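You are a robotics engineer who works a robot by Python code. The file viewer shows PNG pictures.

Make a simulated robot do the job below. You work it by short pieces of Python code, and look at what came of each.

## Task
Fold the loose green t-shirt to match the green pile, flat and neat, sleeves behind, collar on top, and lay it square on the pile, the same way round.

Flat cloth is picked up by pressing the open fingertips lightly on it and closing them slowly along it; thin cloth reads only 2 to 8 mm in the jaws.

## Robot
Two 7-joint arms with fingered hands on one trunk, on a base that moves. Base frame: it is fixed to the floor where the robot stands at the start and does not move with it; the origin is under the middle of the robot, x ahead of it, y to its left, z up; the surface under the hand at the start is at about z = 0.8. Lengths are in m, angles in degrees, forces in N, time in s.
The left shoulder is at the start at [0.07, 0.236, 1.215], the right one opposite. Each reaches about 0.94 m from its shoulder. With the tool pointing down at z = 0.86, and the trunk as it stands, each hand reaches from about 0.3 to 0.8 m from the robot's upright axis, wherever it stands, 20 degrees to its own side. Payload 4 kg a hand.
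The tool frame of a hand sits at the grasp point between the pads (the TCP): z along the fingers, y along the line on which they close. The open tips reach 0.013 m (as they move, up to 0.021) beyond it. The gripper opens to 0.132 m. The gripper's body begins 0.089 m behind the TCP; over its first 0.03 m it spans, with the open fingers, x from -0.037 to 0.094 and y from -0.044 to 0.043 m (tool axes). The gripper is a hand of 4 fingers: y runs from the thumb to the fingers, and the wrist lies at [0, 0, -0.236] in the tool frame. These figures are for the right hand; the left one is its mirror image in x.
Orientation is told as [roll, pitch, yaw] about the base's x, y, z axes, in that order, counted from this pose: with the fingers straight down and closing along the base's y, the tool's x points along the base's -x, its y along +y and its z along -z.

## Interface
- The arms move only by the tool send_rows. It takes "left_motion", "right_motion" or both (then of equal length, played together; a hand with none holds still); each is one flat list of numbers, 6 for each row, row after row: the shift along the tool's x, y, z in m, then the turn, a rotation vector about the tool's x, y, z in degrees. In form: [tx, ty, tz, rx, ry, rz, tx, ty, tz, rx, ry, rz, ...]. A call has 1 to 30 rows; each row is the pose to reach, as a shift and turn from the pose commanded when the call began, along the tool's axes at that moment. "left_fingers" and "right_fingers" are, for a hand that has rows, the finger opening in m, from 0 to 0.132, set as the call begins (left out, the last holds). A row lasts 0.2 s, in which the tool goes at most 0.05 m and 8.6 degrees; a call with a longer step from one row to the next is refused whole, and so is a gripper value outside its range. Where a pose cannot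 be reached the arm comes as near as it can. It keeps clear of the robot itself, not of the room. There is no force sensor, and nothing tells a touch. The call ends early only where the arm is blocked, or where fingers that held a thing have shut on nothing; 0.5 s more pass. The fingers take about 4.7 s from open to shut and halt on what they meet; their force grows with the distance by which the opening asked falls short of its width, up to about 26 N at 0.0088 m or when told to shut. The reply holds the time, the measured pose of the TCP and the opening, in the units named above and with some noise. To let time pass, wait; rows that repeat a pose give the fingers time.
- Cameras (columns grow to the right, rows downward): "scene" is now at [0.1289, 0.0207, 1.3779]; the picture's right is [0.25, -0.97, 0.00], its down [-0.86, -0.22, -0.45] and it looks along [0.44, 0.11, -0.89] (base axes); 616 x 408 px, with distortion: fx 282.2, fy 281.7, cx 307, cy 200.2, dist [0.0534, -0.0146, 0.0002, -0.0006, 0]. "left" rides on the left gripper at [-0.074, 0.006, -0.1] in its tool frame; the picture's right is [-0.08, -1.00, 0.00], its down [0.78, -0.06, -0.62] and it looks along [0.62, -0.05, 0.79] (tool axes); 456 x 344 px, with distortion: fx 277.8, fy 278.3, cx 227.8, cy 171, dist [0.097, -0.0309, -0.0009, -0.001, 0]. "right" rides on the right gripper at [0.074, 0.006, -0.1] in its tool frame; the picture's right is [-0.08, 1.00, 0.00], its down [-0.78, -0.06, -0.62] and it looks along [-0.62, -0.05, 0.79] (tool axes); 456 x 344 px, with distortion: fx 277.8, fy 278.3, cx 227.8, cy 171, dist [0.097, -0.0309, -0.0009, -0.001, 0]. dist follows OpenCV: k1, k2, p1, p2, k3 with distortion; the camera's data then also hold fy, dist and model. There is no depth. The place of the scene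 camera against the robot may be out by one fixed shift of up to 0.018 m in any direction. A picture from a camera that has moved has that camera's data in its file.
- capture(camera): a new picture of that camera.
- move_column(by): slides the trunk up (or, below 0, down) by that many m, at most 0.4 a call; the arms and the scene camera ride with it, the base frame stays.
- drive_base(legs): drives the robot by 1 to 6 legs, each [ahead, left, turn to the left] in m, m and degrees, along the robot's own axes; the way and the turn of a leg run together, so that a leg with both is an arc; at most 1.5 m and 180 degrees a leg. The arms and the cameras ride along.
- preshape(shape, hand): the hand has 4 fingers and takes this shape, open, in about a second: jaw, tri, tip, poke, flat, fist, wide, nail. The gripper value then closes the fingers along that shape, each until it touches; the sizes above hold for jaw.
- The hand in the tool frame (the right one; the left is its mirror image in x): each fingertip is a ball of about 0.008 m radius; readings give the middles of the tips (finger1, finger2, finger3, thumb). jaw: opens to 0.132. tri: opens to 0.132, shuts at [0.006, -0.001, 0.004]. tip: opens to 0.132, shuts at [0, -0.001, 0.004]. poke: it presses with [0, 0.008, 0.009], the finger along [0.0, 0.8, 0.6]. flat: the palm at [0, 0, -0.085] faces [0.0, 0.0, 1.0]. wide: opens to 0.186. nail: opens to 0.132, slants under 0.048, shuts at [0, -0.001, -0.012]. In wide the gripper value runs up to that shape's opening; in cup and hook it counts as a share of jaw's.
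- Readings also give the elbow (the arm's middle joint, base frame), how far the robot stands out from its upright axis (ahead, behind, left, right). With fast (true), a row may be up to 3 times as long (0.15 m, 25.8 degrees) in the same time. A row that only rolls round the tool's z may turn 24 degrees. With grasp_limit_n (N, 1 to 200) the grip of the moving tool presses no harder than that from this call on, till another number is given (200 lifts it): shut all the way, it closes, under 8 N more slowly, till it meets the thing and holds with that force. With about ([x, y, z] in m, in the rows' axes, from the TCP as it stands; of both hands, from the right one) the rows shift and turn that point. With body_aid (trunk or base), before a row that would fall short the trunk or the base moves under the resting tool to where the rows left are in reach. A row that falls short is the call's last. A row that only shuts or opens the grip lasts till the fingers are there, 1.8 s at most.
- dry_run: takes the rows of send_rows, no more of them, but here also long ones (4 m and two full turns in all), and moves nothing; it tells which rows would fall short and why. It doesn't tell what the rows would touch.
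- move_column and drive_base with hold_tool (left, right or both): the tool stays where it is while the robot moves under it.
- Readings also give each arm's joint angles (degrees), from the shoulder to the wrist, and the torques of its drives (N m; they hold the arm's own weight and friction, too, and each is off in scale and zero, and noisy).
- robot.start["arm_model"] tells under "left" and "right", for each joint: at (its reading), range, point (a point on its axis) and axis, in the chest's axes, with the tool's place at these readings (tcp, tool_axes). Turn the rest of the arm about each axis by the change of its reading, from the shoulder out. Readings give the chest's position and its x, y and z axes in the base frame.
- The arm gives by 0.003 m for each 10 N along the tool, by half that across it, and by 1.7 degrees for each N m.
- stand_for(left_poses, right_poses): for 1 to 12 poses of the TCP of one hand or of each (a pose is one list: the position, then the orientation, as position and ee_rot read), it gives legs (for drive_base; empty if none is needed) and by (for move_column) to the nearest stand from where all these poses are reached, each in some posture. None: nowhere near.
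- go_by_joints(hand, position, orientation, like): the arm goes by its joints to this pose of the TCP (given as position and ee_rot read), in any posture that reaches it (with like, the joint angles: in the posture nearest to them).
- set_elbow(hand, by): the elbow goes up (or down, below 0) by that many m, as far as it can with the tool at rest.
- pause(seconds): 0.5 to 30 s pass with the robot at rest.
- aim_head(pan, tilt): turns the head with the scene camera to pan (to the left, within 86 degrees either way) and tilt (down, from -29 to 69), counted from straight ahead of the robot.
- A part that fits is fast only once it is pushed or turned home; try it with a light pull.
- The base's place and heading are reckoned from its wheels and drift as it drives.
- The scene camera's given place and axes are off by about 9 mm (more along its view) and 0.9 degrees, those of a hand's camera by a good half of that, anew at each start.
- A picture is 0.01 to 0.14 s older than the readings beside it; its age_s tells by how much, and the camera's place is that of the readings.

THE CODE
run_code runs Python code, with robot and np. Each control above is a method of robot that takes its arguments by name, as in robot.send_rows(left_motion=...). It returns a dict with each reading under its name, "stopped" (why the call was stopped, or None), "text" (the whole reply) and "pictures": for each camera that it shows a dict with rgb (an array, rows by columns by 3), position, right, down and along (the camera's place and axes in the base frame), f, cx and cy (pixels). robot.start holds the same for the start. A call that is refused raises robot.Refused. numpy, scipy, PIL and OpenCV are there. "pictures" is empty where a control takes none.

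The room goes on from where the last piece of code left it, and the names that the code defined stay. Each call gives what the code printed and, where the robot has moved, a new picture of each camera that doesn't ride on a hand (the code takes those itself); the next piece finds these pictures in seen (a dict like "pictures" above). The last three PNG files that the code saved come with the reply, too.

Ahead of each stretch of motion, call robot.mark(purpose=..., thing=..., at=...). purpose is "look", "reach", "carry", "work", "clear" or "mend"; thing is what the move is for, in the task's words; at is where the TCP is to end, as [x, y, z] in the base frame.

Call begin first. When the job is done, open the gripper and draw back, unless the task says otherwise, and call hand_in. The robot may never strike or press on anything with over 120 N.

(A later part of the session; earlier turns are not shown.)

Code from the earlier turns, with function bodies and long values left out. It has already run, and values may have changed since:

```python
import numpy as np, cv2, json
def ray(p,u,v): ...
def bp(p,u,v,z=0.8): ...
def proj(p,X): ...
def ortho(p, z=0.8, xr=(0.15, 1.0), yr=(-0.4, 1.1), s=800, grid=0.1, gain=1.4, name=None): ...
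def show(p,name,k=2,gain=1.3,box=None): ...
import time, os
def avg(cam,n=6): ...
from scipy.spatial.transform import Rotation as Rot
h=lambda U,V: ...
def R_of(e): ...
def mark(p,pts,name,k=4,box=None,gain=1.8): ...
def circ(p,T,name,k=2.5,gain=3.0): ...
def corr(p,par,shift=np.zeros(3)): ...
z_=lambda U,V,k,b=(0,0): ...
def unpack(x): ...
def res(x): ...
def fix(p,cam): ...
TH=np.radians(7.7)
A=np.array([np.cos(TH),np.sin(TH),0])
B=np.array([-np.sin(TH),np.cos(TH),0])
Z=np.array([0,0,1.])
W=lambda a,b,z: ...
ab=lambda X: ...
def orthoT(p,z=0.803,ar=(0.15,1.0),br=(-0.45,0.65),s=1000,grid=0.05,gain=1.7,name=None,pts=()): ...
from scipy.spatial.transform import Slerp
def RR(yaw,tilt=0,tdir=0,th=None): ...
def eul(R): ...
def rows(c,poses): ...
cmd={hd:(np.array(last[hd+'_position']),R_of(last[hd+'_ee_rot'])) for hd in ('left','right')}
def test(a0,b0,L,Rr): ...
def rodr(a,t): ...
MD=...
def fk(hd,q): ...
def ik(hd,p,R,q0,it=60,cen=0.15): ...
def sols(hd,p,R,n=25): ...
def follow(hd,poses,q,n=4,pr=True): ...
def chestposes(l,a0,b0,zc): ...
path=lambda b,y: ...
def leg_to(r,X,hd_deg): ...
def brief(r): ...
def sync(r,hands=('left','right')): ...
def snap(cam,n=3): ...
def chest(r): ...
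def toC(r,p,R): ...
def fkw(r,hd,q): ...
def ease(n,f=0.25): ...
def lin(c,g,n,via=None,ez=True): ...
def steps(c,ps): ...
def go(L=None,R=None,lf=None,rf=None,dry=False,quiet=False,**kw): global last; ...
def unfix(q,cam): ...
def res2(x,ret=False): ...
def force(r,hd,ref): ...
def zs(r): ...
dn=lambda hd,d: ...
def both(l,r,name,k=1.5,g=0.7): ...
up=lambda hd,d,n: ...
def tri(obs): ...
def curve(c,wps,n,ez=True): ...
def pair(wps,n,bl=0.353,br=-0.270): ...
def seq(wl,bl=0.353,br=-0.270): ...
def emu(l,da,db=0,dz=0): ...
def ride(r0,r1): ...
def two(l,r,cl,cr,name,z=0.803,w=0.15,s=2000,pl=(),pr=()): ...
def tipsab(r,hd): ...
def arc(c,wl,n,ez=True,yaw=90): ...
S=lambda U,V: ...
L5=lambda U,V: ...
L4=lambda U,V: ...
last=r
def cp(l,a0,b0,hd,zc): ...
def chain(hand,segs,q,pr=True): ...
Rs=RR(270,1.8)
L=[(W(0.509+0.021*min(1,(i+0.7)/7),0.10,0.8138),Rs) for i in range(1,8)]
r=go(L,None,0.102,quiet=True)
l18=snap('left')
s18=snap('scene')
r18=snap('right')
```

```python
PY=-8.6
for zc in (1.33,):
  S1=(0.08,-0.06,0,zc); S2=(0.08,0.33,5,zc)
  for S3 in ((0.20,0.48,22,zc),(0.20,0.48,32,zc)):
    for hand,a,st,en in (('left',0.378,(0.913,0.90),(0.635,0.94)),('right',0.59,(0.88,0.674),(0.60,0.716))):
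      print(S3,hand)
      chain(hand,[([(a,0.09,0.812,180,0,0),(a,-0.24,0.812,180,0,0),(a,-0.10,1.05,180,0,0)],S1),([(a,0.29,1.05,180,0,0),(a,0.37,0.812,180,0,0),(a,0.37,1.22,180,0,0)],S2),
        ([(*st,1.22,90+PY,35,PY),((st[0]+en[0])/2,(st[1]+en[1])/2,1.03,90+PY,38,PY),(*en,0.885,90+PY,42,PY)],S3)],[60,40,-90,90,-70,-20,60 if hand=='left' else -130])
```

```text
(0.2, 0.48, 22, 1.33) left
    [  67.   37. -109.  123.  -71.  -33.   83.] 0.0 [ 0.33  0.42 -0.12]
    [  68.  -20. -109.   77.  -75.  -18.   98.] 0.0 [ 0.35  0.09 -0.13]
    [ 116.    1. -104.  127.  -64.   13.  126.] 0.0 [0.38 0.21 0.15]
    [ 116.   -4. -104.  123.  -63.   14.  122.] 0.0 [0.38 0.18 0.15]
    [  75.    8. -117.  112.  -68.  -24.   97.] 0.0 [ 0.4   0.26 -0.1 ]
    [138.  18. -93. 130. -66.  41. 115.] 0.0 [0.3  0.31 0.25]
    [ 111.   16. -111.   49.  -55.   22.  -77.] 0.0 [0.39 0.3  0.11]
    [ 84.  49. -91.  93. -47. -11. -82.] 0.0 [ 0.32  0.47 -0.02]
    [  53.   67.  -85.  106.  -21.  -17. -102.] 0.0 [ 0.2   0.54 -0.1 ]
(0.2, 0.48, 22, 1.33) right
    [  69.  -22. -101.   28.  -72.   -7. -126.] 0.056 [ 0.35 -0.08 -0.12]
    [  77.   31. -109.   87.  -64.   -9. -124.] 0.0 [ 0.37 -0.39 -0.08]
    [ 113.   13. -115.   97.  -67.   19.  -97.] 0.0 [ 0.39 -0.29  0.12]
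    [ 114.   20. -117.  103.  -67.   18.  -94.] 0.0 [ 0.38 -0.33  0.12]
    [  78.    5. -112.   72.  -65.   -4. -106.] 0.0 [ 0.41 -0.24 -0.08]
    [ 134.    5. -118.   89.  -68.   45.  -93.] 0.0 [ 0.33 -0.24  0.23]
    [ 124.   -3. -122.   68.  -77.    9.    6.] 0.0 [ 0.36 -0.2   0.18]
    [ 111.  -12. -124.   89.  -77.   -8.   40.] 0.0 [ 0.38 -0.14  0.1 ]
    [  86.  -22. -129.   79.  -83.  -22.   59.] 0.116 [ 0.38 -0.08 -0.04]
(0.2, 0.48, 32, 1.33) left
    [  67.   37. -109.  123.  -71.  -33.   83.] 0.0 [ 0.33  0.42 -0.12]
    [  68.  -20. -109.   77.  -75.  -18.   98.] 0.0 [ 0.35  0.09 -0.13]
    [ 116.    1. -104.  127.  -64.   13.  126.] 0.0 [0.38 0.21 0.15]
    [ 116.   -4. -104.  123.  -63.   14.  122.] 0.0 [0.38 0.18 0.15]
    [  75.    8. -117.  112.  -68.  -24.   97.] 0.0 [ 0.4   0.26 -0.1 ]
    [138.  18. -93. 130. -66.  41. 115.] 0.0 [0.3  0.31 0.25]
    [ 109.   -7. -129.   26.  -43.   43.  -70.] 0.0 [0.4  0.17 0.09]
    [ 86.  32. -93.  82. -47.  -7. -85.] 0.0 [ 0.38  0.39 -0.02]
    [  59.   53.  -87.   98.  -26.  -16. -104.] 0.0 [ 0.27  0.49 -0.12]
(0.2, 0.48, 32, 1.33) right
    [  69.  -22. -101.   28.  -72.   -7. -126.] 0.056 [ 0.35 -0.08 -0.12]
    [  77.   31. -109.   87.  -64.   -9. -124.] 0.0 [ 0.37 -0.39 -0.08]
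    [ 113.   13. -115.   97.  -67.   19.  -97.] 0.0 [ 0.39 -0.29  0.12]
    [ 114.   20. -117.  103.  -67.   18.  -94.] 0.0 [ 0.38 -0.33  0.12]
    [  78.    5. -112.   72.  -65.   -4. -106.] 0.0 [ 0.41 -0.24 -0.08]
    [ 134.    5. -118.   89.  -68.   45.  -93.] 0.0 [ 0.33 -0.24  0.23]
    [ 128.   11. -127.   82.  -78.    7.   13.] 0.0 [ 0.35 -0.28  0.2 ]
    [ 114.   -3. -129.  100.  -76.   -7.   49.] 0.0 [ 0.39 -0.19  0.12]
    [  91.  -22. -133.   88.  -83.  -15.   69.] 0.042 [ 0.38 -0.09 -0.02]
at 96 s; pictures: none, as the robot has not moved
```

```python
def marg(hand,segs,q):
    ps=[]
    for l,st in segs: ps+=cp(l,*st)
    lo,hi=MD[hand]['rng'].T; out=[]
    for i,(p,R) in enumerate(ps):
        if i:
            sl=Slerp([0,1],Rot.from_matrix([ps[i-1][1],R]))
            for s in (0.25,0.5,0.75): q,e,el=ik(hand,ps[i-1][0]*(1-s)+p*s,sl(s).as_matrix(),q,it=16)
        q,e,el=ik(hand,p,R,q,it=30); m=np.minimum(q-lo,hi-q); m[3]=min(q[3]-20,144-q[3])
        out.append(f'j{m.argmin()+1}:{m.min():.0f}'+(f'(e{e:.2f})' if e>0.003 else ''))
    return ' '.join(out)
q0s={'left':[60,40,-90,90,-70,-20,60],'right':[60,40,-90,90,-70,-20,-130]}
for zc in (1.45,1.36):
  for S1 in ((0.12,-0.04,0,zc),(0.10,-0.04,-8,zc),(0.15,-0.0,-12,zc),(0.14,-0.02,-5,zc)):
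    print(S1,[marg(hand,[([(a,b,0.812,180,0,0),(a,-0.24,0.812,180,0,0),(a,-0.08,1.05,180,0,0)],S1)],q0s[hand]) for hand,a,b in (('left',0.378,0.1),('right',0.59,0.07))])
  for S3 in ((0.22,0.49,30,zc),(0.22,0.49,40,zc),(0.17,0.49,35,zc)):
    print(S3,[marg(hand,[([(*st,1.22,90+PY,40,PY),((st[0]+en[0])/2,(st[1]+en[1])/2,1.03,90+PY,38,PY),(*en,0.885,90+PY,35,PY)],S3)],q) for hand,st,en,q in (('left',(0.913,0.90),(0.635,0.94),[110,16,-110,50,-55,20,-77]),('right',(0.88,0.674),(0.60,0.716),[124,0,-122,68,-77,9,6]))])
```

```text
(0.12, -0.04, 0, 1.45) ['j5:25 j2:5 j5:16', 'j2:2 j5:30 j5:16']
(0.1, -0.04, -8, 1.45) ['j5:28 j2:10 j5:16', 'j4:-8(e0.22) j5:27 j5:16']
(0.15, -0.0, -12, 1.45) ['j5:28 j2:7 j5:15', 'j2:1(e0.04) j5:30 j5:17']
(0.14, -0.02, -5, 1.45) ['j5:26 j2:5 j6:1(e0.12)', 'j2:3 j5:30 j5:16']
(0.22, 0.49, 30, 1.45) ['j4:35 j5:47 j4:58', 'j5:7 j5:5 j5:1(e0.01)']
(0.22, 0.49, 40, 1.45) ['j4:11 j2:42 j3:55', 'j5:5 j5:5 j5:1']
(0.17, 0.49, 35, 1.45) ['j4:-4 j2:41 j4:52', 'j5:7 j5:6 j5:1']
(0.12, -0.04, 0, 1.36) ['j5:13 j2:1(e0.02) j4:14', 'j2:11 j5:22 j5:17']
(0.1, -0.04, -8, 1.36) ['j5:14 j2:7 j4:10', 'j2:1(e0.10) j5:21 j5:17']
(0.15, -0.0, -12, 1.36) ['j5:11 j2:2 j4:10', 'j2:5 j5:22 j5:18']
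(0.14, -0.02, -5, 1.36) ['j5:12 j2:1(e0.01) j4:12', 'j2:10 j5:22 j5:17']
(0.22, 0.49, 30, 1.36) ['j5:31 j5:39 j4:45', 'j5:7 j5:7 j5:1']
(0.22, 0.49, 40, 1.36) ['j4:10 j5:39 j5:48', 'j5:5 j5:7 j5:2']
(0.17, 0.49, 35, 1.36) ['j4:-3 j5:43 j5:49', 'j5:5 j5:7 j5:3']
at 96 s; pictures: none, as the robot has not moved
```

```python
robot.mark(purpose='mend',thing='loose green t-shirt (ridge in the back panel)',at=W(0.5,0.13,0.885).tolist())
L=[(W(0.5285,0.10,0.8175),RR(270,4)),(W(0.524,0.10,0.8205),RR(270,7)),(W(0.517,0.10,0.823),RR(270,9)),(W(0.511,0.10,0.829),RR(270,9))]
L+=lin(L[-1],(W(0.51,0.15,0.885),RR(215)),9,via=W(0.505,0.10,0.88))
d=go(L,None,dry=True); assert 'would fall short' not in d['text']
r=go(L,None,quiet=True); zs(r)
l18=snap('left'); show(l18,'a.png',k=2.5,gain=2.2)
s18=snap('scene'); orthoT(s18,z=0.808,name='c.png',ar=(0.3,0.8),br=(-0.4,0.5),s=1600,gain=2.0)
```

```text
[(np.float64(0.010872665368679767), np.float64(7.158184679106149))]
every row is in reach

  left cmd z 0.885 err [-0.4  0.5 -0.1] gap 0.1019 tips y [ 0.0594  0.0592  0.0578 -0.0593] z [0.0063 0.0059 0.0058 0.0042] tq [11.46, 0.76, 5.76, 4.53]
  right cmd z 0.9 err [-2.  -0.8  0.5] gap 0.0453 tips y [ 0.0302  0.0313  0.0298 -0.0323] z [0.0058 0.0047 0.0053 0.0043] tq [5.11, 7.97, 3.38, 5.14]
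at 99 s; pictures: scene, a.png, c.png
```

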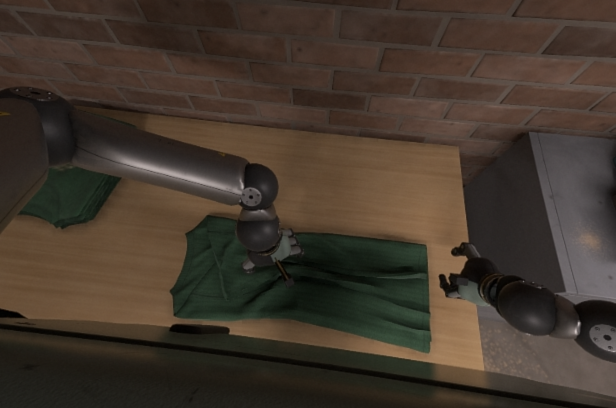

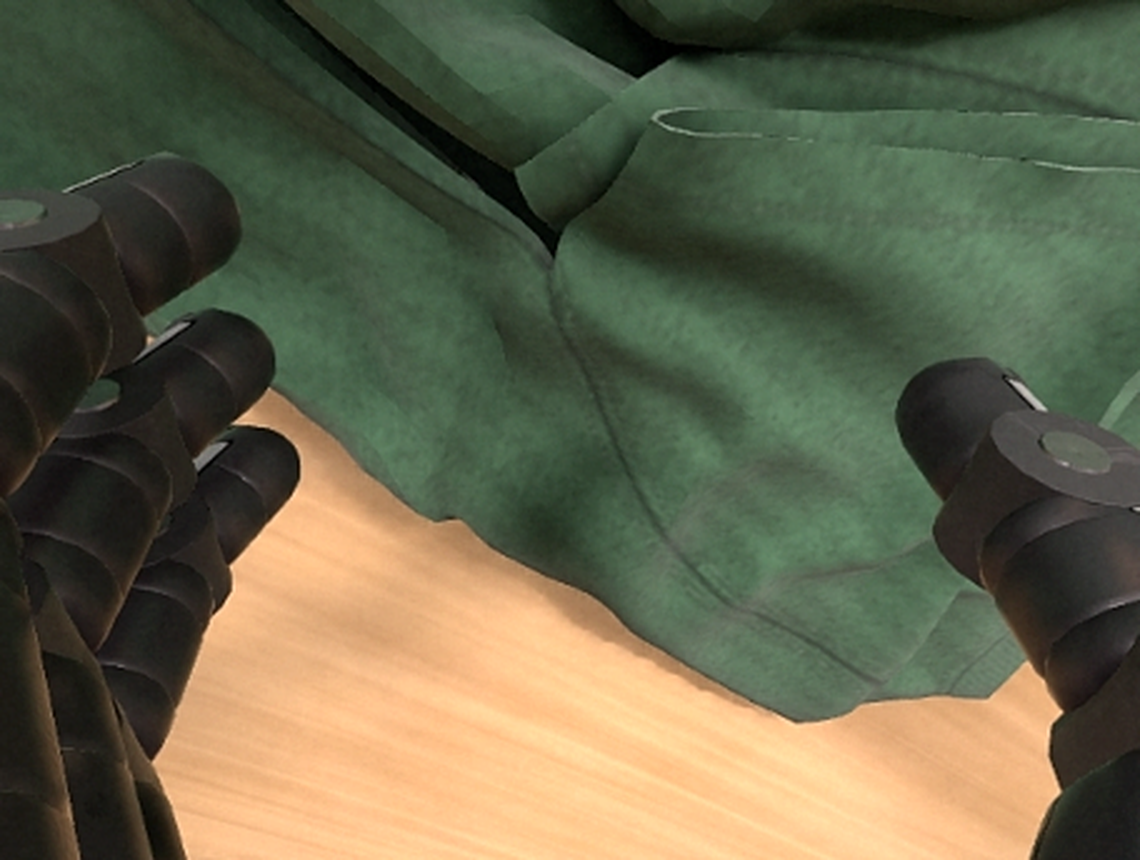

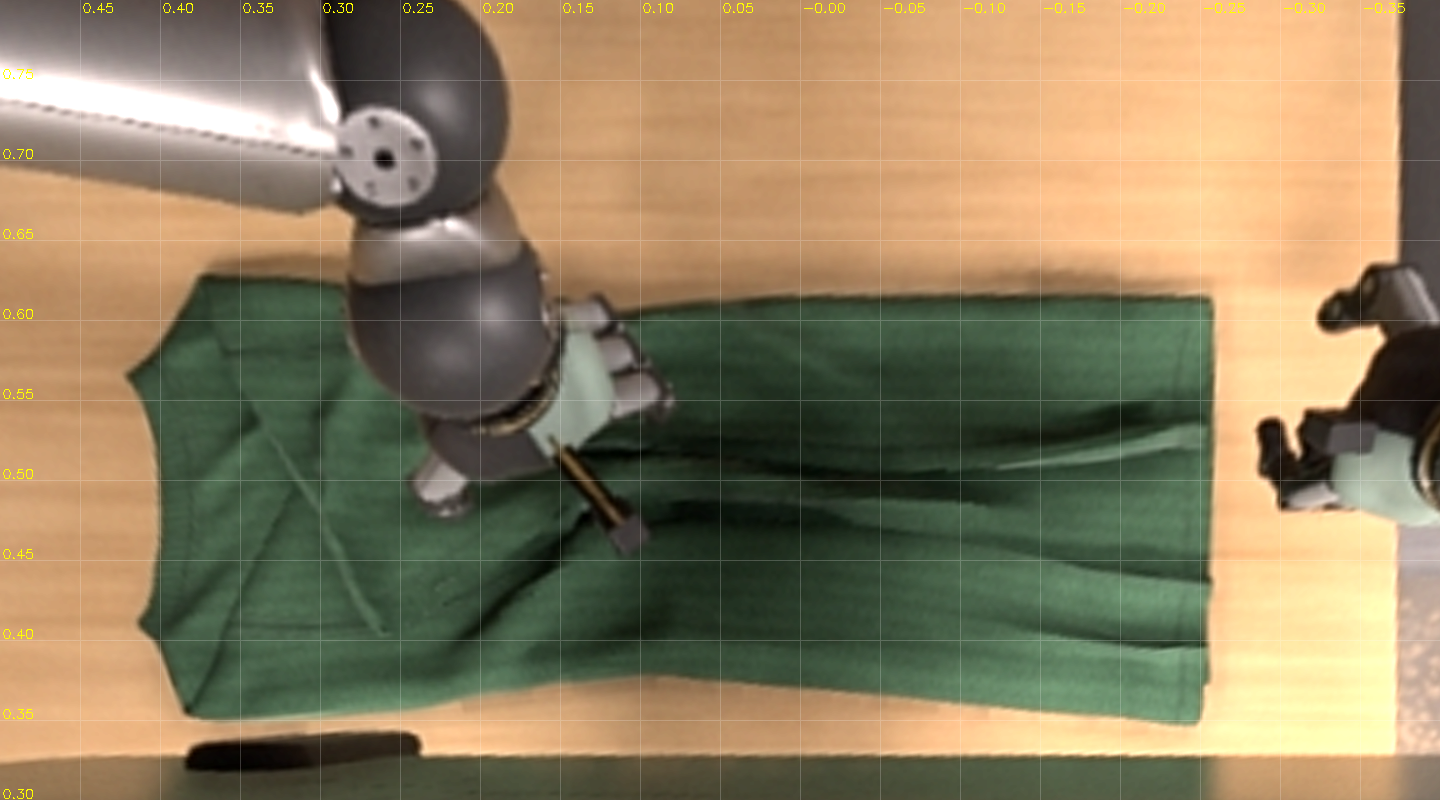

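```python
robot.mark(purpose='mend',thing='loose green t-shirt (ridge in the back panel)',at=W(0.40,0.10,0.84).tolist())
r0=last; r=robot.drive_base(legs=[leg_to(last,W(0.108,-0.035,0),7.7)]); print(r['stopped']); ride(r0,r); last=r; brief(r); zs(r)
s19=snap('scene'); orthoT(s19,z=0.808,name='c.png',ar=(0.25,0.8),br=(-0.4,0.5),s=1600,gain=2.0)
for bb,t in ((0.10,0),(0.07,0),(0.10,10)):
  d=robot.dry_run(left_motion=rows(cmd['left'],[(W(0.41,0.1,0.85),RR(180)),(W(0.41,0.1,0.812),RR(180)),(W(0.375,0.1,0.812),RR(180)),(W(0.372,-0.24,0.85),RR(180)),(W(0.372,-0.24,0.812),RR(180))]),
    right_motion=rows(cmd['right'],[(W(0.58,bb,0.85),RR(180,t,60)),(W(0.58,bb,0.812),RR(180,t,60)),(W(0.60,bb,0.812),RR(180,t,60)),(W(0.592,-0.24,0.85),RR(180)),(W(0.592,-0.24,0.812),RR(180))])); print(bb,t,d['text'].split('left fingertips')[0][:500])
```

```text
None
t 100.7 stopped None base [0.1066, -0.0182, 7.7] chest z 1.4495
  left ab [0.3895 0.0731 0.8855] rot [-0.1, 0.1, -137.4] gap 0.1019 q [59.2, 29.3, -108.5, 115.5, -69.9, -38.6, 118.8]
     tq [11.57, 1.38, 5.86, 4.05, 0.12, 0.11, 0.02] tips [[-0.0227, 0.0594, 0.0063], [0.0003, 0.0592, 0.0059], [0.023, 0.0578, 0.0058], [-0.0002, -0.0593, 0.0042]]
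  right ab [ 0.4159 -0.3581  0.9002] rot [-24.9, 0.0, 97.5] gap 0.0453 q [44.3, 77.3, -114.7, 126.7, 7.3, -48.6, -90.2]
     tq [5.91, 7.4, 3.82, 5.06, 0.7, 0.02, 0.11] tips [[0.0225, 0.0302, 0.0058], [0.0009, 0.0313, 0.0047], [-0.0232, 0.0298, 0.0053], [-0.0004, -0.0323, 0.0043]]
  left cmd z 0.8852 err [ 3.3 -0.8  0.3] gap 0.1019 tips y [ 0.0594  0.0592  0.0578 -0.0593] z [0.0063 0.0059 0.0058 0.0042] tq [11.57, 1.38, 5.86, 4.05]
  right cmd z 0.9002 err [ 0.9 -2.   0. ] gap 0.0453 tips y [ 0.0302  0.0313  0.0298 -0.0323] z [0.0058 0.0047 0.0053 0.0043] tq [5.91, 7.4, 3.82, 5.06]
0.1 0 left hand would fall short: row 4, 5 (row 4: the arm would meet the robot's body; short by 0.037 m and 0.0 degrees; the last pose is in reach with the trunk moved by -0.6 m; with body_aid the robot looks for a place from which the rows are in reach)
right hand would fall short: row 1, 2, 3 (row 1: the arm would meet the robot's body; short by 0.004 m and 1.0 degrees; another posture of the arm reaches the last pose; with body_aid the robot looks for a place from which the rows are in reach)

0.07 0 left hand would fall short: row 4, 5 (row 4: the arm would meet the robot's body; short by 0.037 m and 0.0 degrees; the last pose is in reach with the trunk moved by -0.6 m; with body_aid the robot looks for a place from which the rows are in reach)
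right hand would fall short: row 3 (row 3: the arm would meet the robot's body; short by 0.01 m and 0.0 degrees; another posture of the arm reaches the last pose; with body_aid the robot looks for a place from which the rows are in reach)

0.1 10 left hand would fall short: row 4, 5 (row 4: the arm would meet the robot's body; short by 0.037 m and 0.0 degrees; the last pose is in reach with the trunk moved by -0.6 m; with body_aid the robot looks for a place from which the rows are in reach)
at 101 s; pictures: scene, c.png
```

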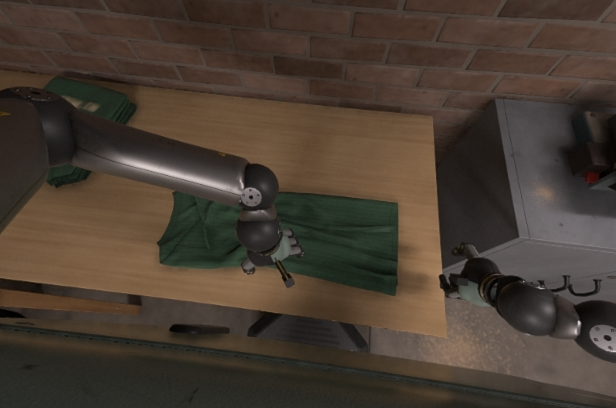

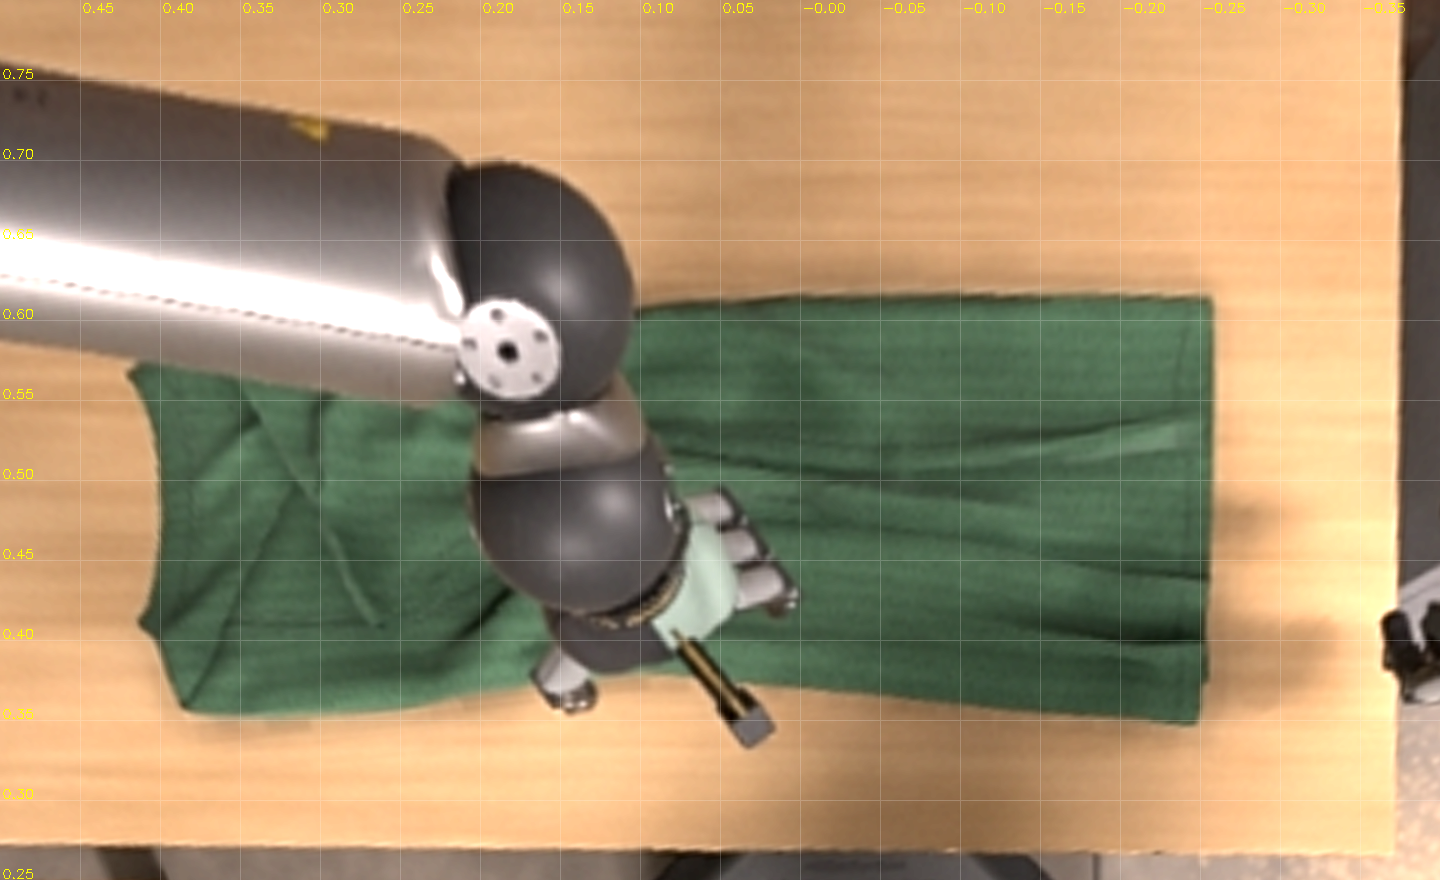

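```python
def segd(p1,q1,p2,q2):
    t=np.linspace(0,1,15)[:,None]; a=p1+(q1-p1)*t; b=p2+(q2-p2)*t
    return np.linalg.norm(a[:,None]-b[None],axis=2).min()
def caps(hand,q):
    p,R,J,P=fk(hand,q); sx=1 if hand=='right' else -1
    return [(P[3],P[4],0.042),(P[4],P[5],0.042),(P[5],p+R@[0,0,-0.1],0.045),(p+R@[0,0,-0.1],p+R@[0,0,-0.02],0.04),(p+R@[0,0,-0.13],p+R@[sx*0.08,0,-0.105],0.02)]
def clear(ql,qr): return min(segd(a,b,c,d)-r1-r2 for a,b,r1 in caps('left',ql) for c,d,r2 in caps('right',qr))
def both_path(L,Rr,r=None):
    r=r or last; ql=np.array(r['left_joint angles']); qr=np.array(r['right_joint angles']); out=[]
    for l,rr in zip(L,Rr):
        ql,e1,_=ik('left',*toC(r,*l),ql,it=25,cen=0.03); qr,e2,_=ik('right',*toC(r,*rr),qr,it=25,cen=0.03); out.append(round(clear(ql,qr),3))
    return out,ql.round(0),qr.round(0)
L=lin(cmd['left'],(W(0.408,0.11,0.815),RR(180)),6); Rr=lin(cmd['right'],(W(0.58,0.09,0.815),RR(180,10,60)),6,via=W(0.62,-0.2,0.9))
print(both_path(L,Rr))
def emu2(l,S,r=None):
    """poses as they would be felt from stand S=(a0,b0,heading in table frame)"""
    r=r or last; x,y,t=r['robot x, y, heading']; out=[]
    Rz=Rot.from_euler('z',np.radians(t)-TH-np.radians(S[2])).as_matrix(); o=W(S[0],S[1],0)
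    for p,R in l: out.append((np.array([x,y,0])+Rz@(p-o),Rz@R))
    return out
def dr(L,Rr,S):
    a={}
    if L: a['left_motion']=rows(cmd['left'],emu2(L,S))
    if Rr: a['right_motion']=rows(cmd['right'],emu2(Rr,S))
    return robot.dry_run(**a)['text'].split('left fingertips')[0].split('right fingertips')[0].replace('; with body_aid the robot looks for a place from which the rows are in reach','').strip()[:420]
hp_=lambda a:[(W(a,-0.24,0.86),RR(180)),(W(a,-0.24,0.812),RR(180)),(W(a,-0.16,0.93),RR(180)),(W(a,-0.05,1.07),RR(180))]
for S in ((0.105,-0.03,-10),(0.05,-0.10,0),(0.05,-0.12,0),(0.06,-0.08,-6)):
    print(S,dr(hp_(0.372),hp_(0.592),S))
```

```text
([np.float64(0.308), np.float64(0.265), np.float64(0.214), np.float64(0.158), np.float64(0.095), np.float64(0.061)], array([  52.,   35., -108.,  103.,  -55.,  -38.,   61.]), array([  56.,  -10., -104.,   48.,  -51.,  -18., -126.]))
(0.105, -0.03, -10) every row is in reach
(0.05, -0.1, 0) every row is in reach
(0.05, -0.12, 0) every row is in reach
(0.06, -0.08, -6) every row is in reach
at 101 s; pictures: scene
```

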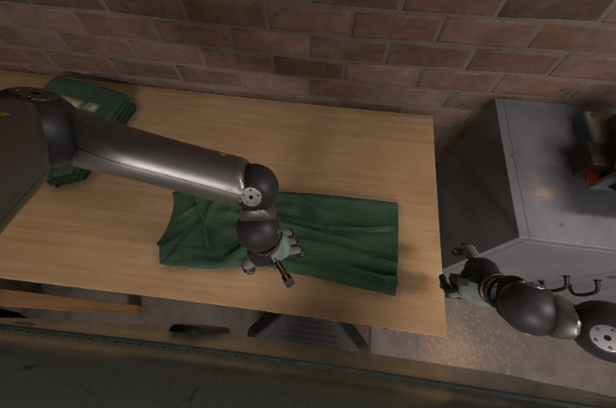

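```python
cmd['left']=(cmd['left'][0]+0.0025*A-0.0005*B,cmd['left'][1]); cmd['right']=(cmd['right'][0]+0.001*A-0.001*B,cmd['right'][1])
Rl=RR(180,1.2,-90); Rt=RR(180,12,90)
L=lin(cmd['left'],(W(0.412,0.11,0.835),Rl),16); Rr=lin(cmd['right'],(W(0.573,0.115,0.842),Rt),16,via=W(0.58,-0.1,0.93))
d=go(L+[(W(0.412,0.11,0.812),Rl),(W(0.37,0.11,0.812),Rl)],Rr+[(W(0.573,0.115,0.82),Rt),(W(0.595,0.115,0.82),Rt)],dry=True); assert 'would fall short' not in d['text']
print(steps(cmd['right'],Rr),both_path(L[3::4],Rr[3::4]))
r=go(L,Rr,0.06,0.045,quiet=True); zs(r); ref=r
r=go(lin(cmd['left'],(W(0.412,0.11,0.8135),Rl),4),lin(cmd['right'],(W(0.573,0.115,0.821),Rt),4),quiet=True); zs(r)
l19=snap('left'); r19=snap('right'); both(l19,r19,'a.png',k=2)
```

```text
[(np.float64(0.04199999999999997), np.float64(2.5541717544255214)), (np.float64(0.04129041150518677), np.float64(6.591675500932195))]
every row is in reach

(np.float64(0.04129041150518677), np.float64(6.591675500932195)) ([np.float64(0.256), np.float64(0.159), np.float64(0.093), np.float64(0.064)], array([  55.,   36., -109.,  107.,  -56.,  -37.,   64.]), array([  60.,  -11., -105.,   47.,  -53.,  -10., -123.]))
  left cmd z 0.835 err [ 1.1 -0.2  0.2] gap 0.0598 tips y [ 0.0386  0.0383  0.0384 -0.0407] z [0.0044 0.0055 0.0053 0.0044] tq [11.54, 2.01, 5.22, 4.34]
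  right cmd z 0.842 err [ 2.9 -0.8 -1.6] gap 0.0453 tips y [ 0.0312  0.0313  0.0298 -0.0323] z [0.0044 0.0047 0.0053 0.0043] tq [17.97, -5.04, 6.37, 1.84]
  left cmd z 0.8135 err [1.  0.1 3. ] gap 0.06 tips y [ 0.0386  0.0383  0.0384 -0.0402] z [0.0044 0.0055 0.0053 0.003 ] tq [9.73, 1.72, 3.33, 2.99]
  right cmd z 0.821 err [ 2.4 -0.9  0.3] gap 0.0451 tips y [ 0.03    0.0302  0.0298 -0.0323] z [0.0048 0.0059 0.0053 0.0043] tq [17.26, -5.5, 4.64, 0.78]
at 106 s; pictures: scene, a.png
```

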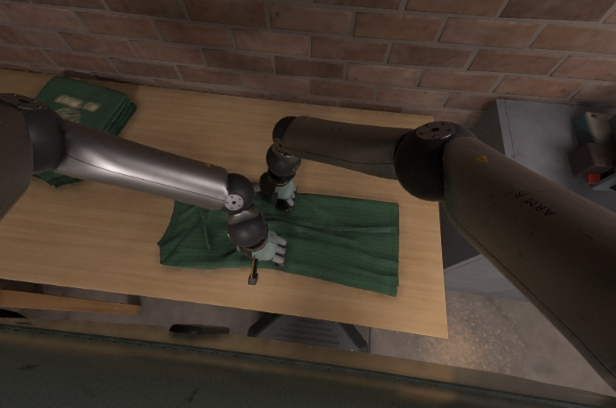

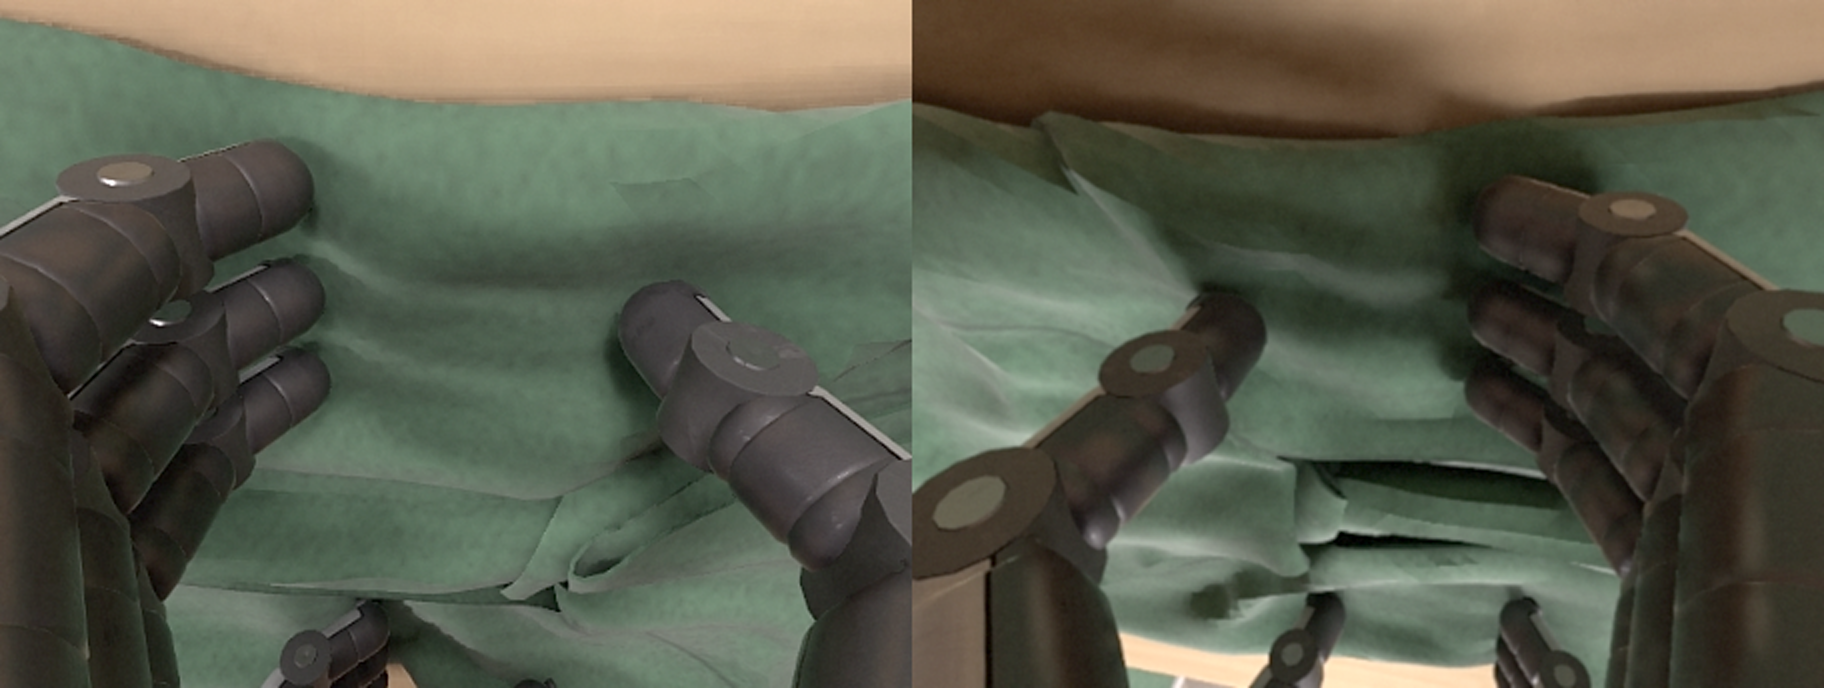

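```python
r=go(lin(cmd['left'],(W(0.383,0.11,0.8145),Rl),7),lin(cmd['right'],(W(0.584,0.115,0.8213),Rt),7),quiet=True); zs(r)
l19=snap('left'); r19=snap('right'); both(l19,r19,'a.png',k=2)
s19=snap('scene'); orthoT(s19,z=0.808,name='c.png',ar=(0.25,0.8),br=(-0.4,0.5),s=1600,gain=2.0)
```

```text
left cmd z 0.8145 err [ 2.6 -0.4  2.7] gap 0.0596 tips y [ 0.0386  0.0383  0.0384 -0.0391] z [0.0044 0.0055 0.0053 0.0037] tq [7.66, 1.74, 2.37, 4.17]
  right cmd z 0.8213 err [ 2.3 -0.7 -0.1] gap 0.0451 tips y [ 0.0315  0.0307  0.0308 -0.0323] z [0.005  0.0055 0.0054 0.0043] tq [16.9, -5.25, 4.26, 0.59]
at 108 s; pictures: scene, a.png, c.png
```

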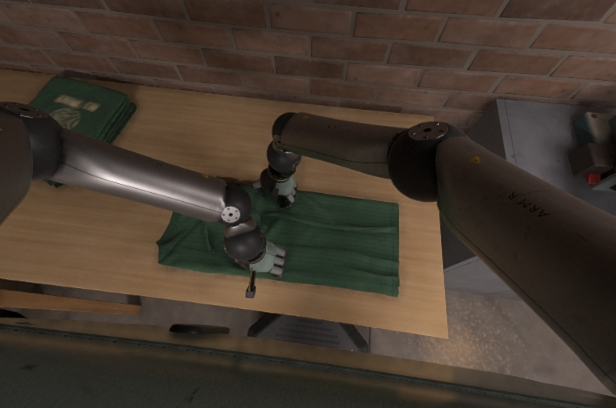

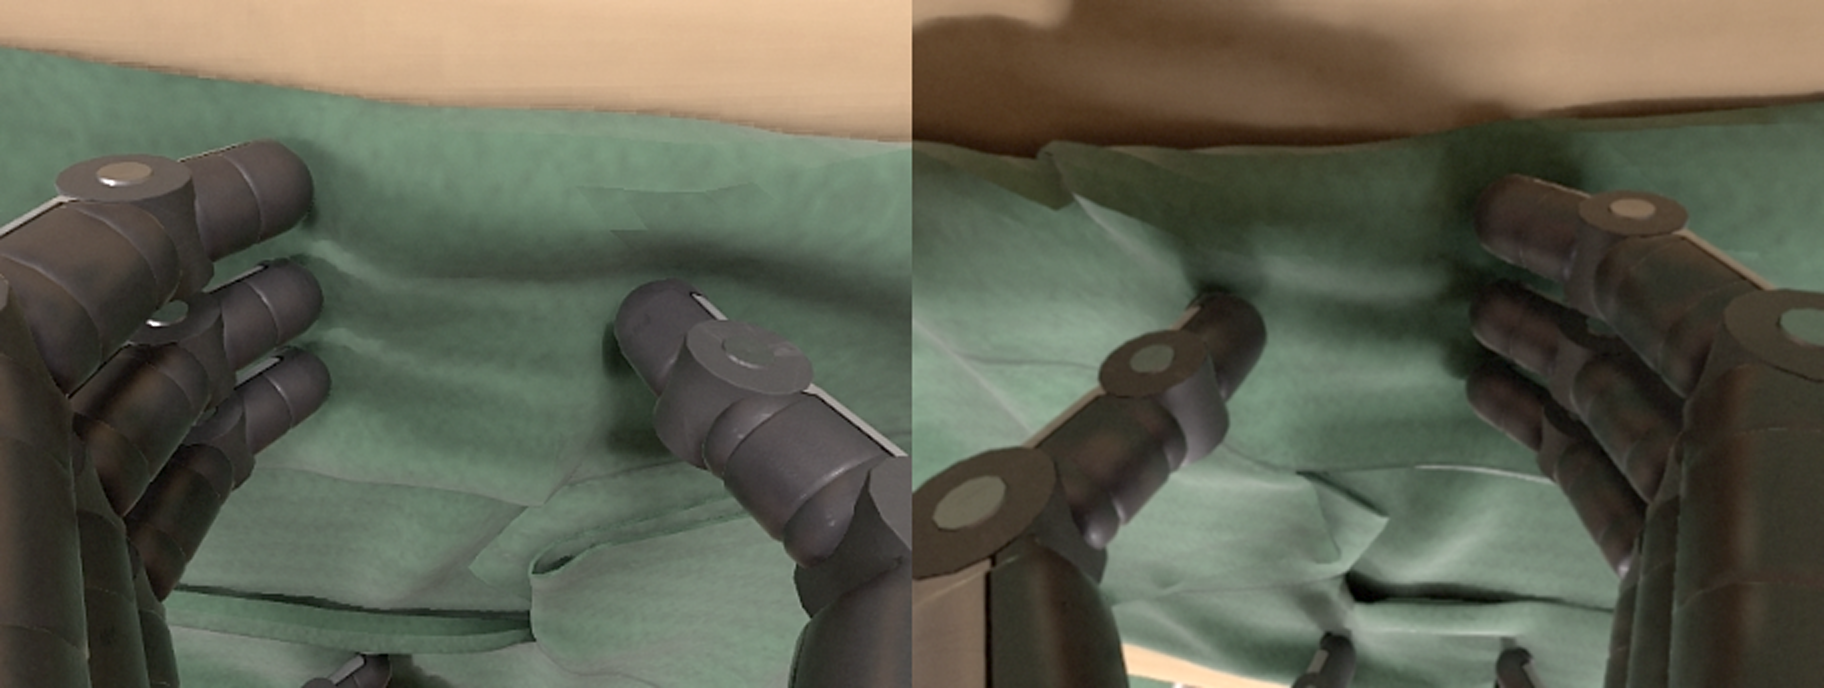

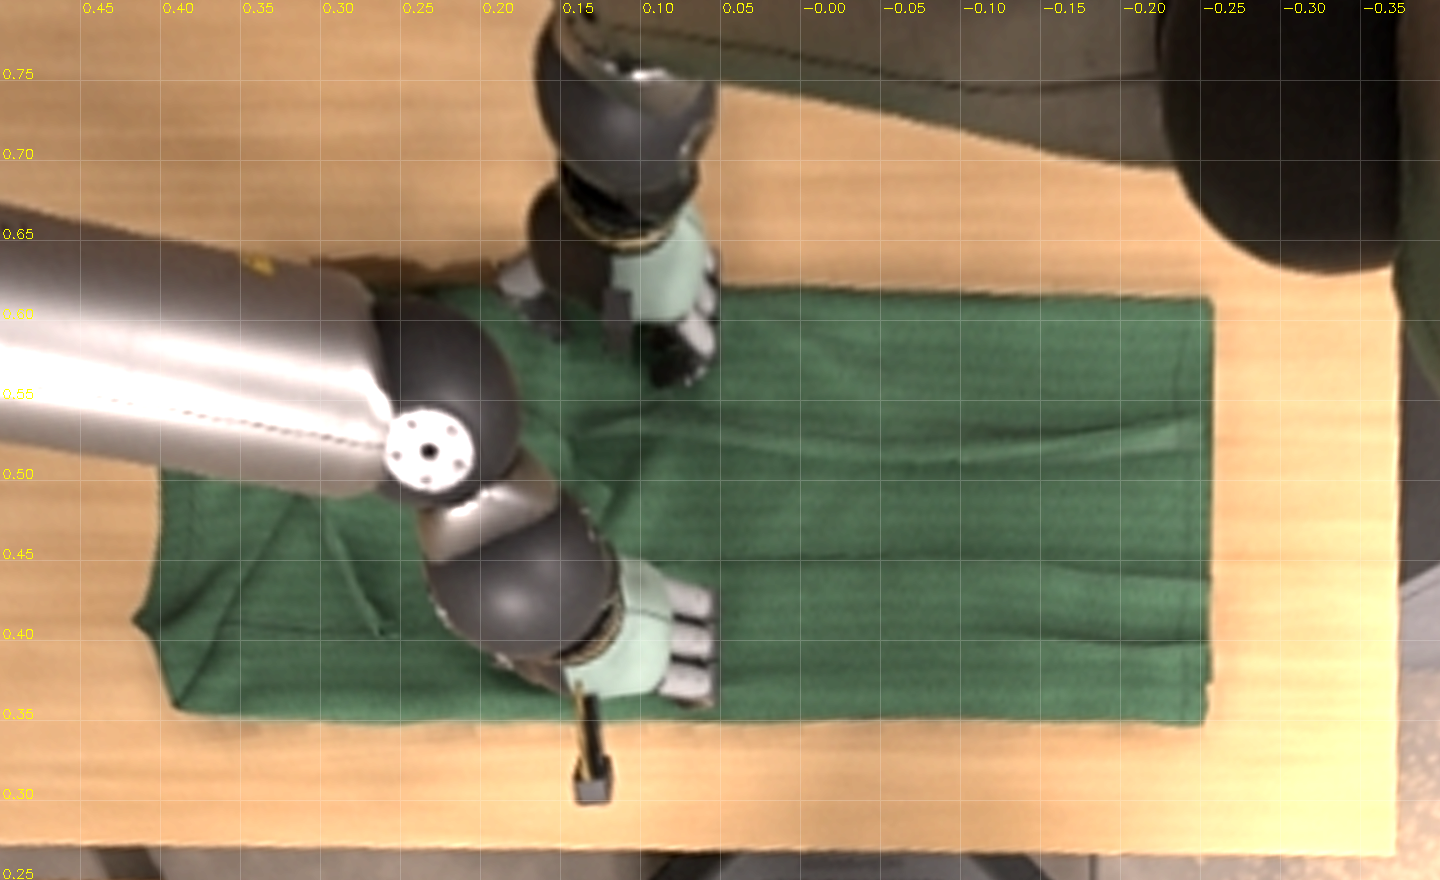

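```python
def P3(a,l): return [(W(a,b,z),RR(180)) for b,z in l]
for a0,b0 in ((0.09,-0.07),(0.08,-0.08),(0.07,-0.09)):
    st=[(-0.1,0.88),(-0.245,0.86),(-0.245,0.812),(-0.18,0.89),(-0.105,0.98)]
    en=[(0.28,0.98),(0.34,0.9),(0.375,0.83),(0.395,0.83),(0.39,0.812),(0.39,1.0)]
    print(a0,b0,dr(P3(0.372,st),P3(0.588,st),(a0,b0,0)),'|',dr(P3(0.38,en),P3(0.596,en),(a0,b0+0.385,0)))
```

```text
0.09 -0.07 left hand would fall short: row 3 (row 3: the arm would meet the robot's body; short by 0.048 m and 0.0 degrees; another posture of the arm reaches the last pose) | every row is in reach
0.08 -0.08 left hand would fall short: row 3 (row 3: the arm would meet the robot's body; short by 0.012 m and 0.0 degrees; another posture of the arm reaches the last pose) | right hand would fall short: row 4, 5 (row 4: the arm would meet the robot's body; short by 0.006 m and 0.0 degrees; another posture of the arm reaches the last pose)
0.07 -0.09 every row is in reach | right hand would fall short: row 3, 4, 5 (row 3: the arm would meet the robot's body; short by 0.006 m and 0.0 degrees; another posture of the arm reaches the last pose)
at 108 s; pictures: scene
```

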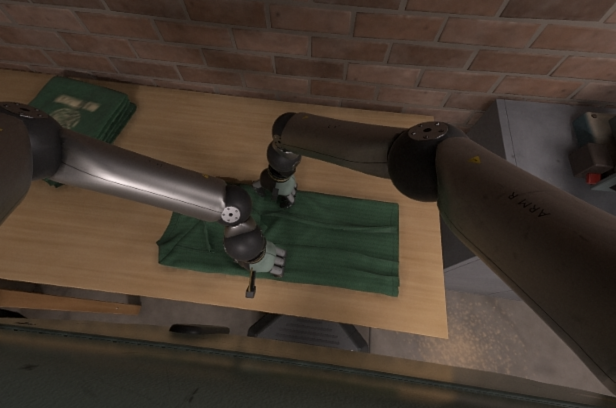

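```python
robot.mark(purpose='reach',thing='loose green t-shirt (hem corners)',at=W(0.372,-0.245,0.84).tolist())
Rh=RR(180,1.2,-90)
L=[(cmd['left'][0]+0.008*Z,cmd['left'][1]),(cmd['left'][0]+0.025*Z,cmd['left'][1])]; Rr=[(cmd['right'][0]+0.008*Z,cmd['right'][1]),(cmd['right'][0]+0.025*Z,cmd['right'][1])]
r=go(L,Rr,quiet=True)
L=lin(cmd['left'],(W(0.405,-0.13,0.875),Rh),10,via=W(0.39,0.07,0.89)); Rr=lin(cmd['right'],(W(0.622,-0.13,0.875),Rh),10,via=W(0.59,0.07,0.89))
d=go(L,Rr,dry=True); assert 'would fall short' not in d['text']
r=go(L,Rr,0.028,0.028,quiet=True); zs(r)
r0=last; r=robot.drive_base(legs=[leg_to(last,W(0.07,-0.095,0),7.7)]); print(r['stopped']); ride(r0,r); last=r; brief(r); zs(r)
s20=snap('scene'); orthoT(s20,z=0.806,name='c.png',ar=(0.25,0.8),br=(-0.4,0.5),s=1600,gain=2.0)
l19=snap('left'); r19=snap('right'); both(l19,r19,'a.png',k=2)
```

```text
[(np.float64(0.038848598280132485), np.float64(1.5957799834873388e-15)), (np.float64(0.03945849695998171), np.float64(1.5348837209302335))]
every row is in reach

  left cmd z 0.875 err [ 0.5 -0.8  0. ] gap 0.0274 tips y [ 0.0221  0.0217  0.0226 -0.0243] z [0.0051 0.0067 0.0059 0.004 ] tq [12.17, -3.18, 7.08, 3.28]
  right cmd z 0.875 err [ 1.6 -2.1 -0.5] gap 0.0271 tips y [ 0.0224  0.0226  0.0218 -0.0237] z [0.005  0.0068 0.0055 0.0043] tq [20.8, -0.22, 6.81, 2.24]
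None
t 113.5 stopped None base [0.0815, -0.0857, 7.4] chest z 1.449
  left ab [ 0.3696 -0.1959  0.8752] rot [0.9, 0.2, -172.5] gap 0.0274 q [59.1, -4.9, -107.7, 87.1, -72.4, -30.4, 91.9]
     tq [12.31, -2.29, 6.85, 3.29, 0.09, 0.1, 0.02] tips [[-0.0227, 0.0221, 0.0051], [0.0006, 0.0217, 0.0067], [0.0231, 0.0226, 0.0059], [0.0, -0.0243, 0.004]]
  right ab [ 0.5877 -0.1982  0.8748] rot [1.1, 0.0, -172.8] gap 0.0271 q [72.4, 15.3, -112.0, 73.1, -60.9, -9.6, -120.8]
     tq [19.91, -1.77, 6.5, 1.03, 0.11, 0.08, 0.11] tips [[0.0231, 0.0224, 0.005], [-0.0006, 0.0226, 0.0068], [-0.0233, 0.0218, 0.0055], [-0.0002, -0.0237, 0.0043]]
  left cmd z 0.875 err [-0.9 -0.7  0.2] gap 0.0274 tips y [ 0.0221  0.0217  0.0226 -0.0243] z [0.0051 0.0067 0.0059 0.004 ] tq [12.31, -2.29, 6.85, 3.29]
  right cmd z 0.875 err [ 0.3 -1.9 -0.2] gap 0.0271 tips y [ 0.0224  0.0226  0.0218 -0.0237] z [0.005  0.0068 0.0055 0.0043] tq [19.91, -1.77, 6.5, 1.03]
at 114 s; pictures: scene, c.png, a.png
```

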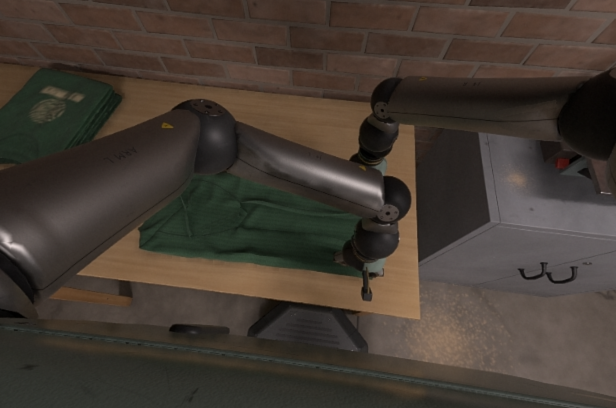

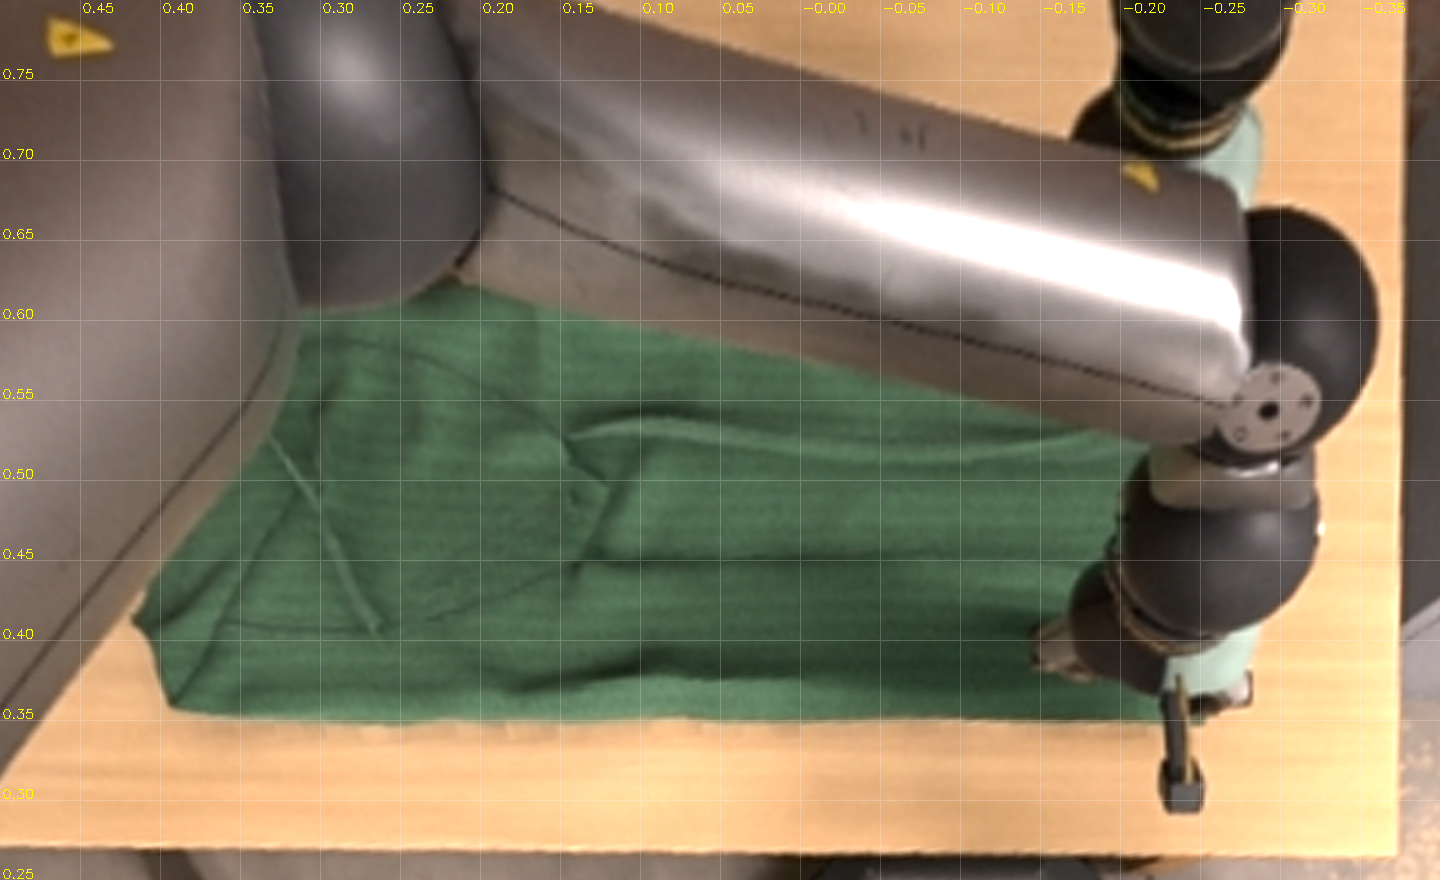

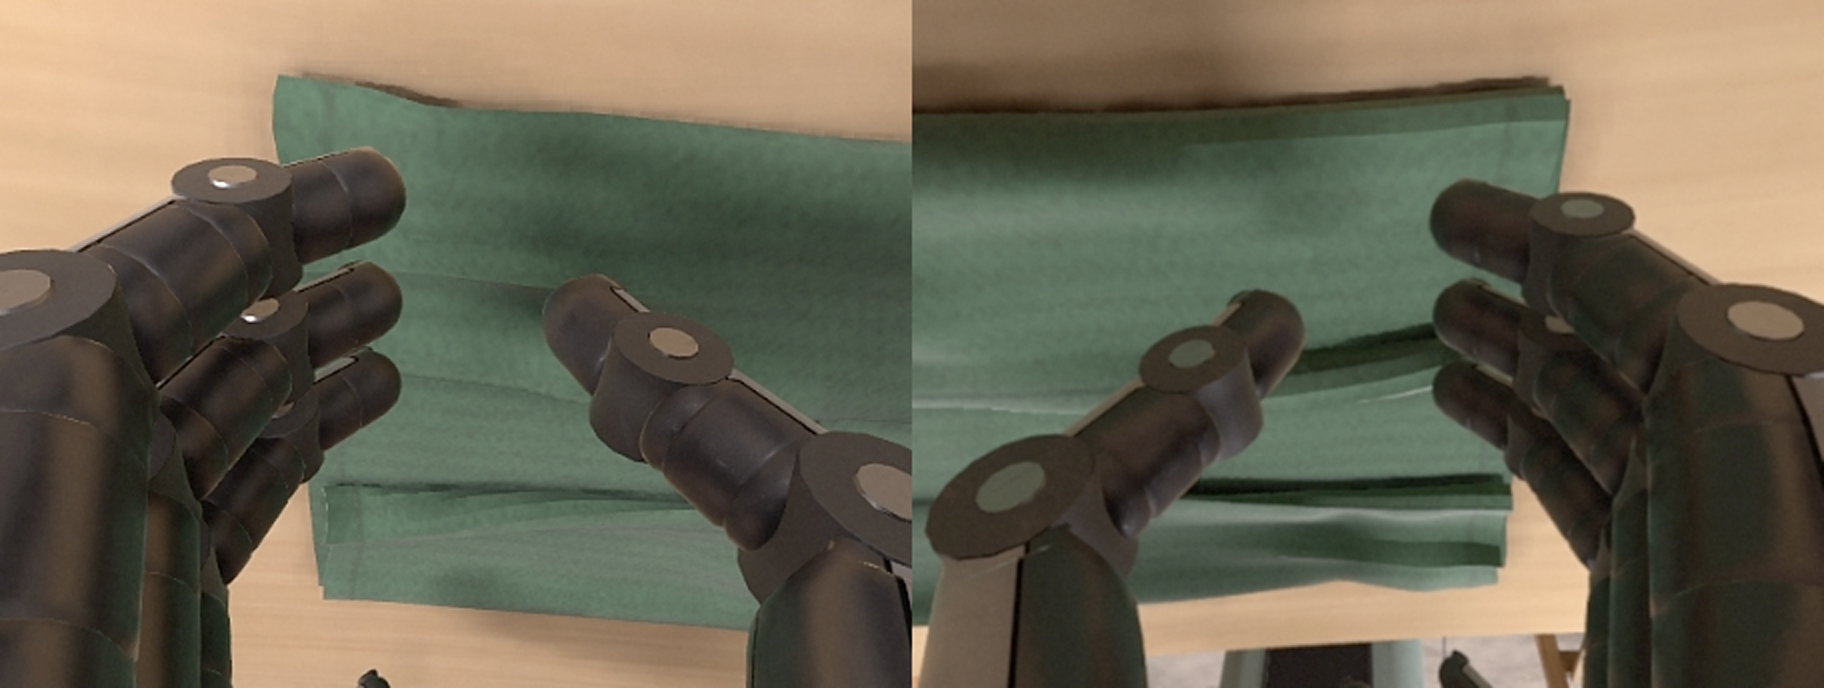

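```python
two(l19,r19,(0.40,-0.22),(0.56,-0.22),'c.png',z=0.806,w=0.1,s=3500,pl=tipsab(last,'left'),pr=tipsab(last,'right'))
```

```text
at 114 s; pictures: c.png
```

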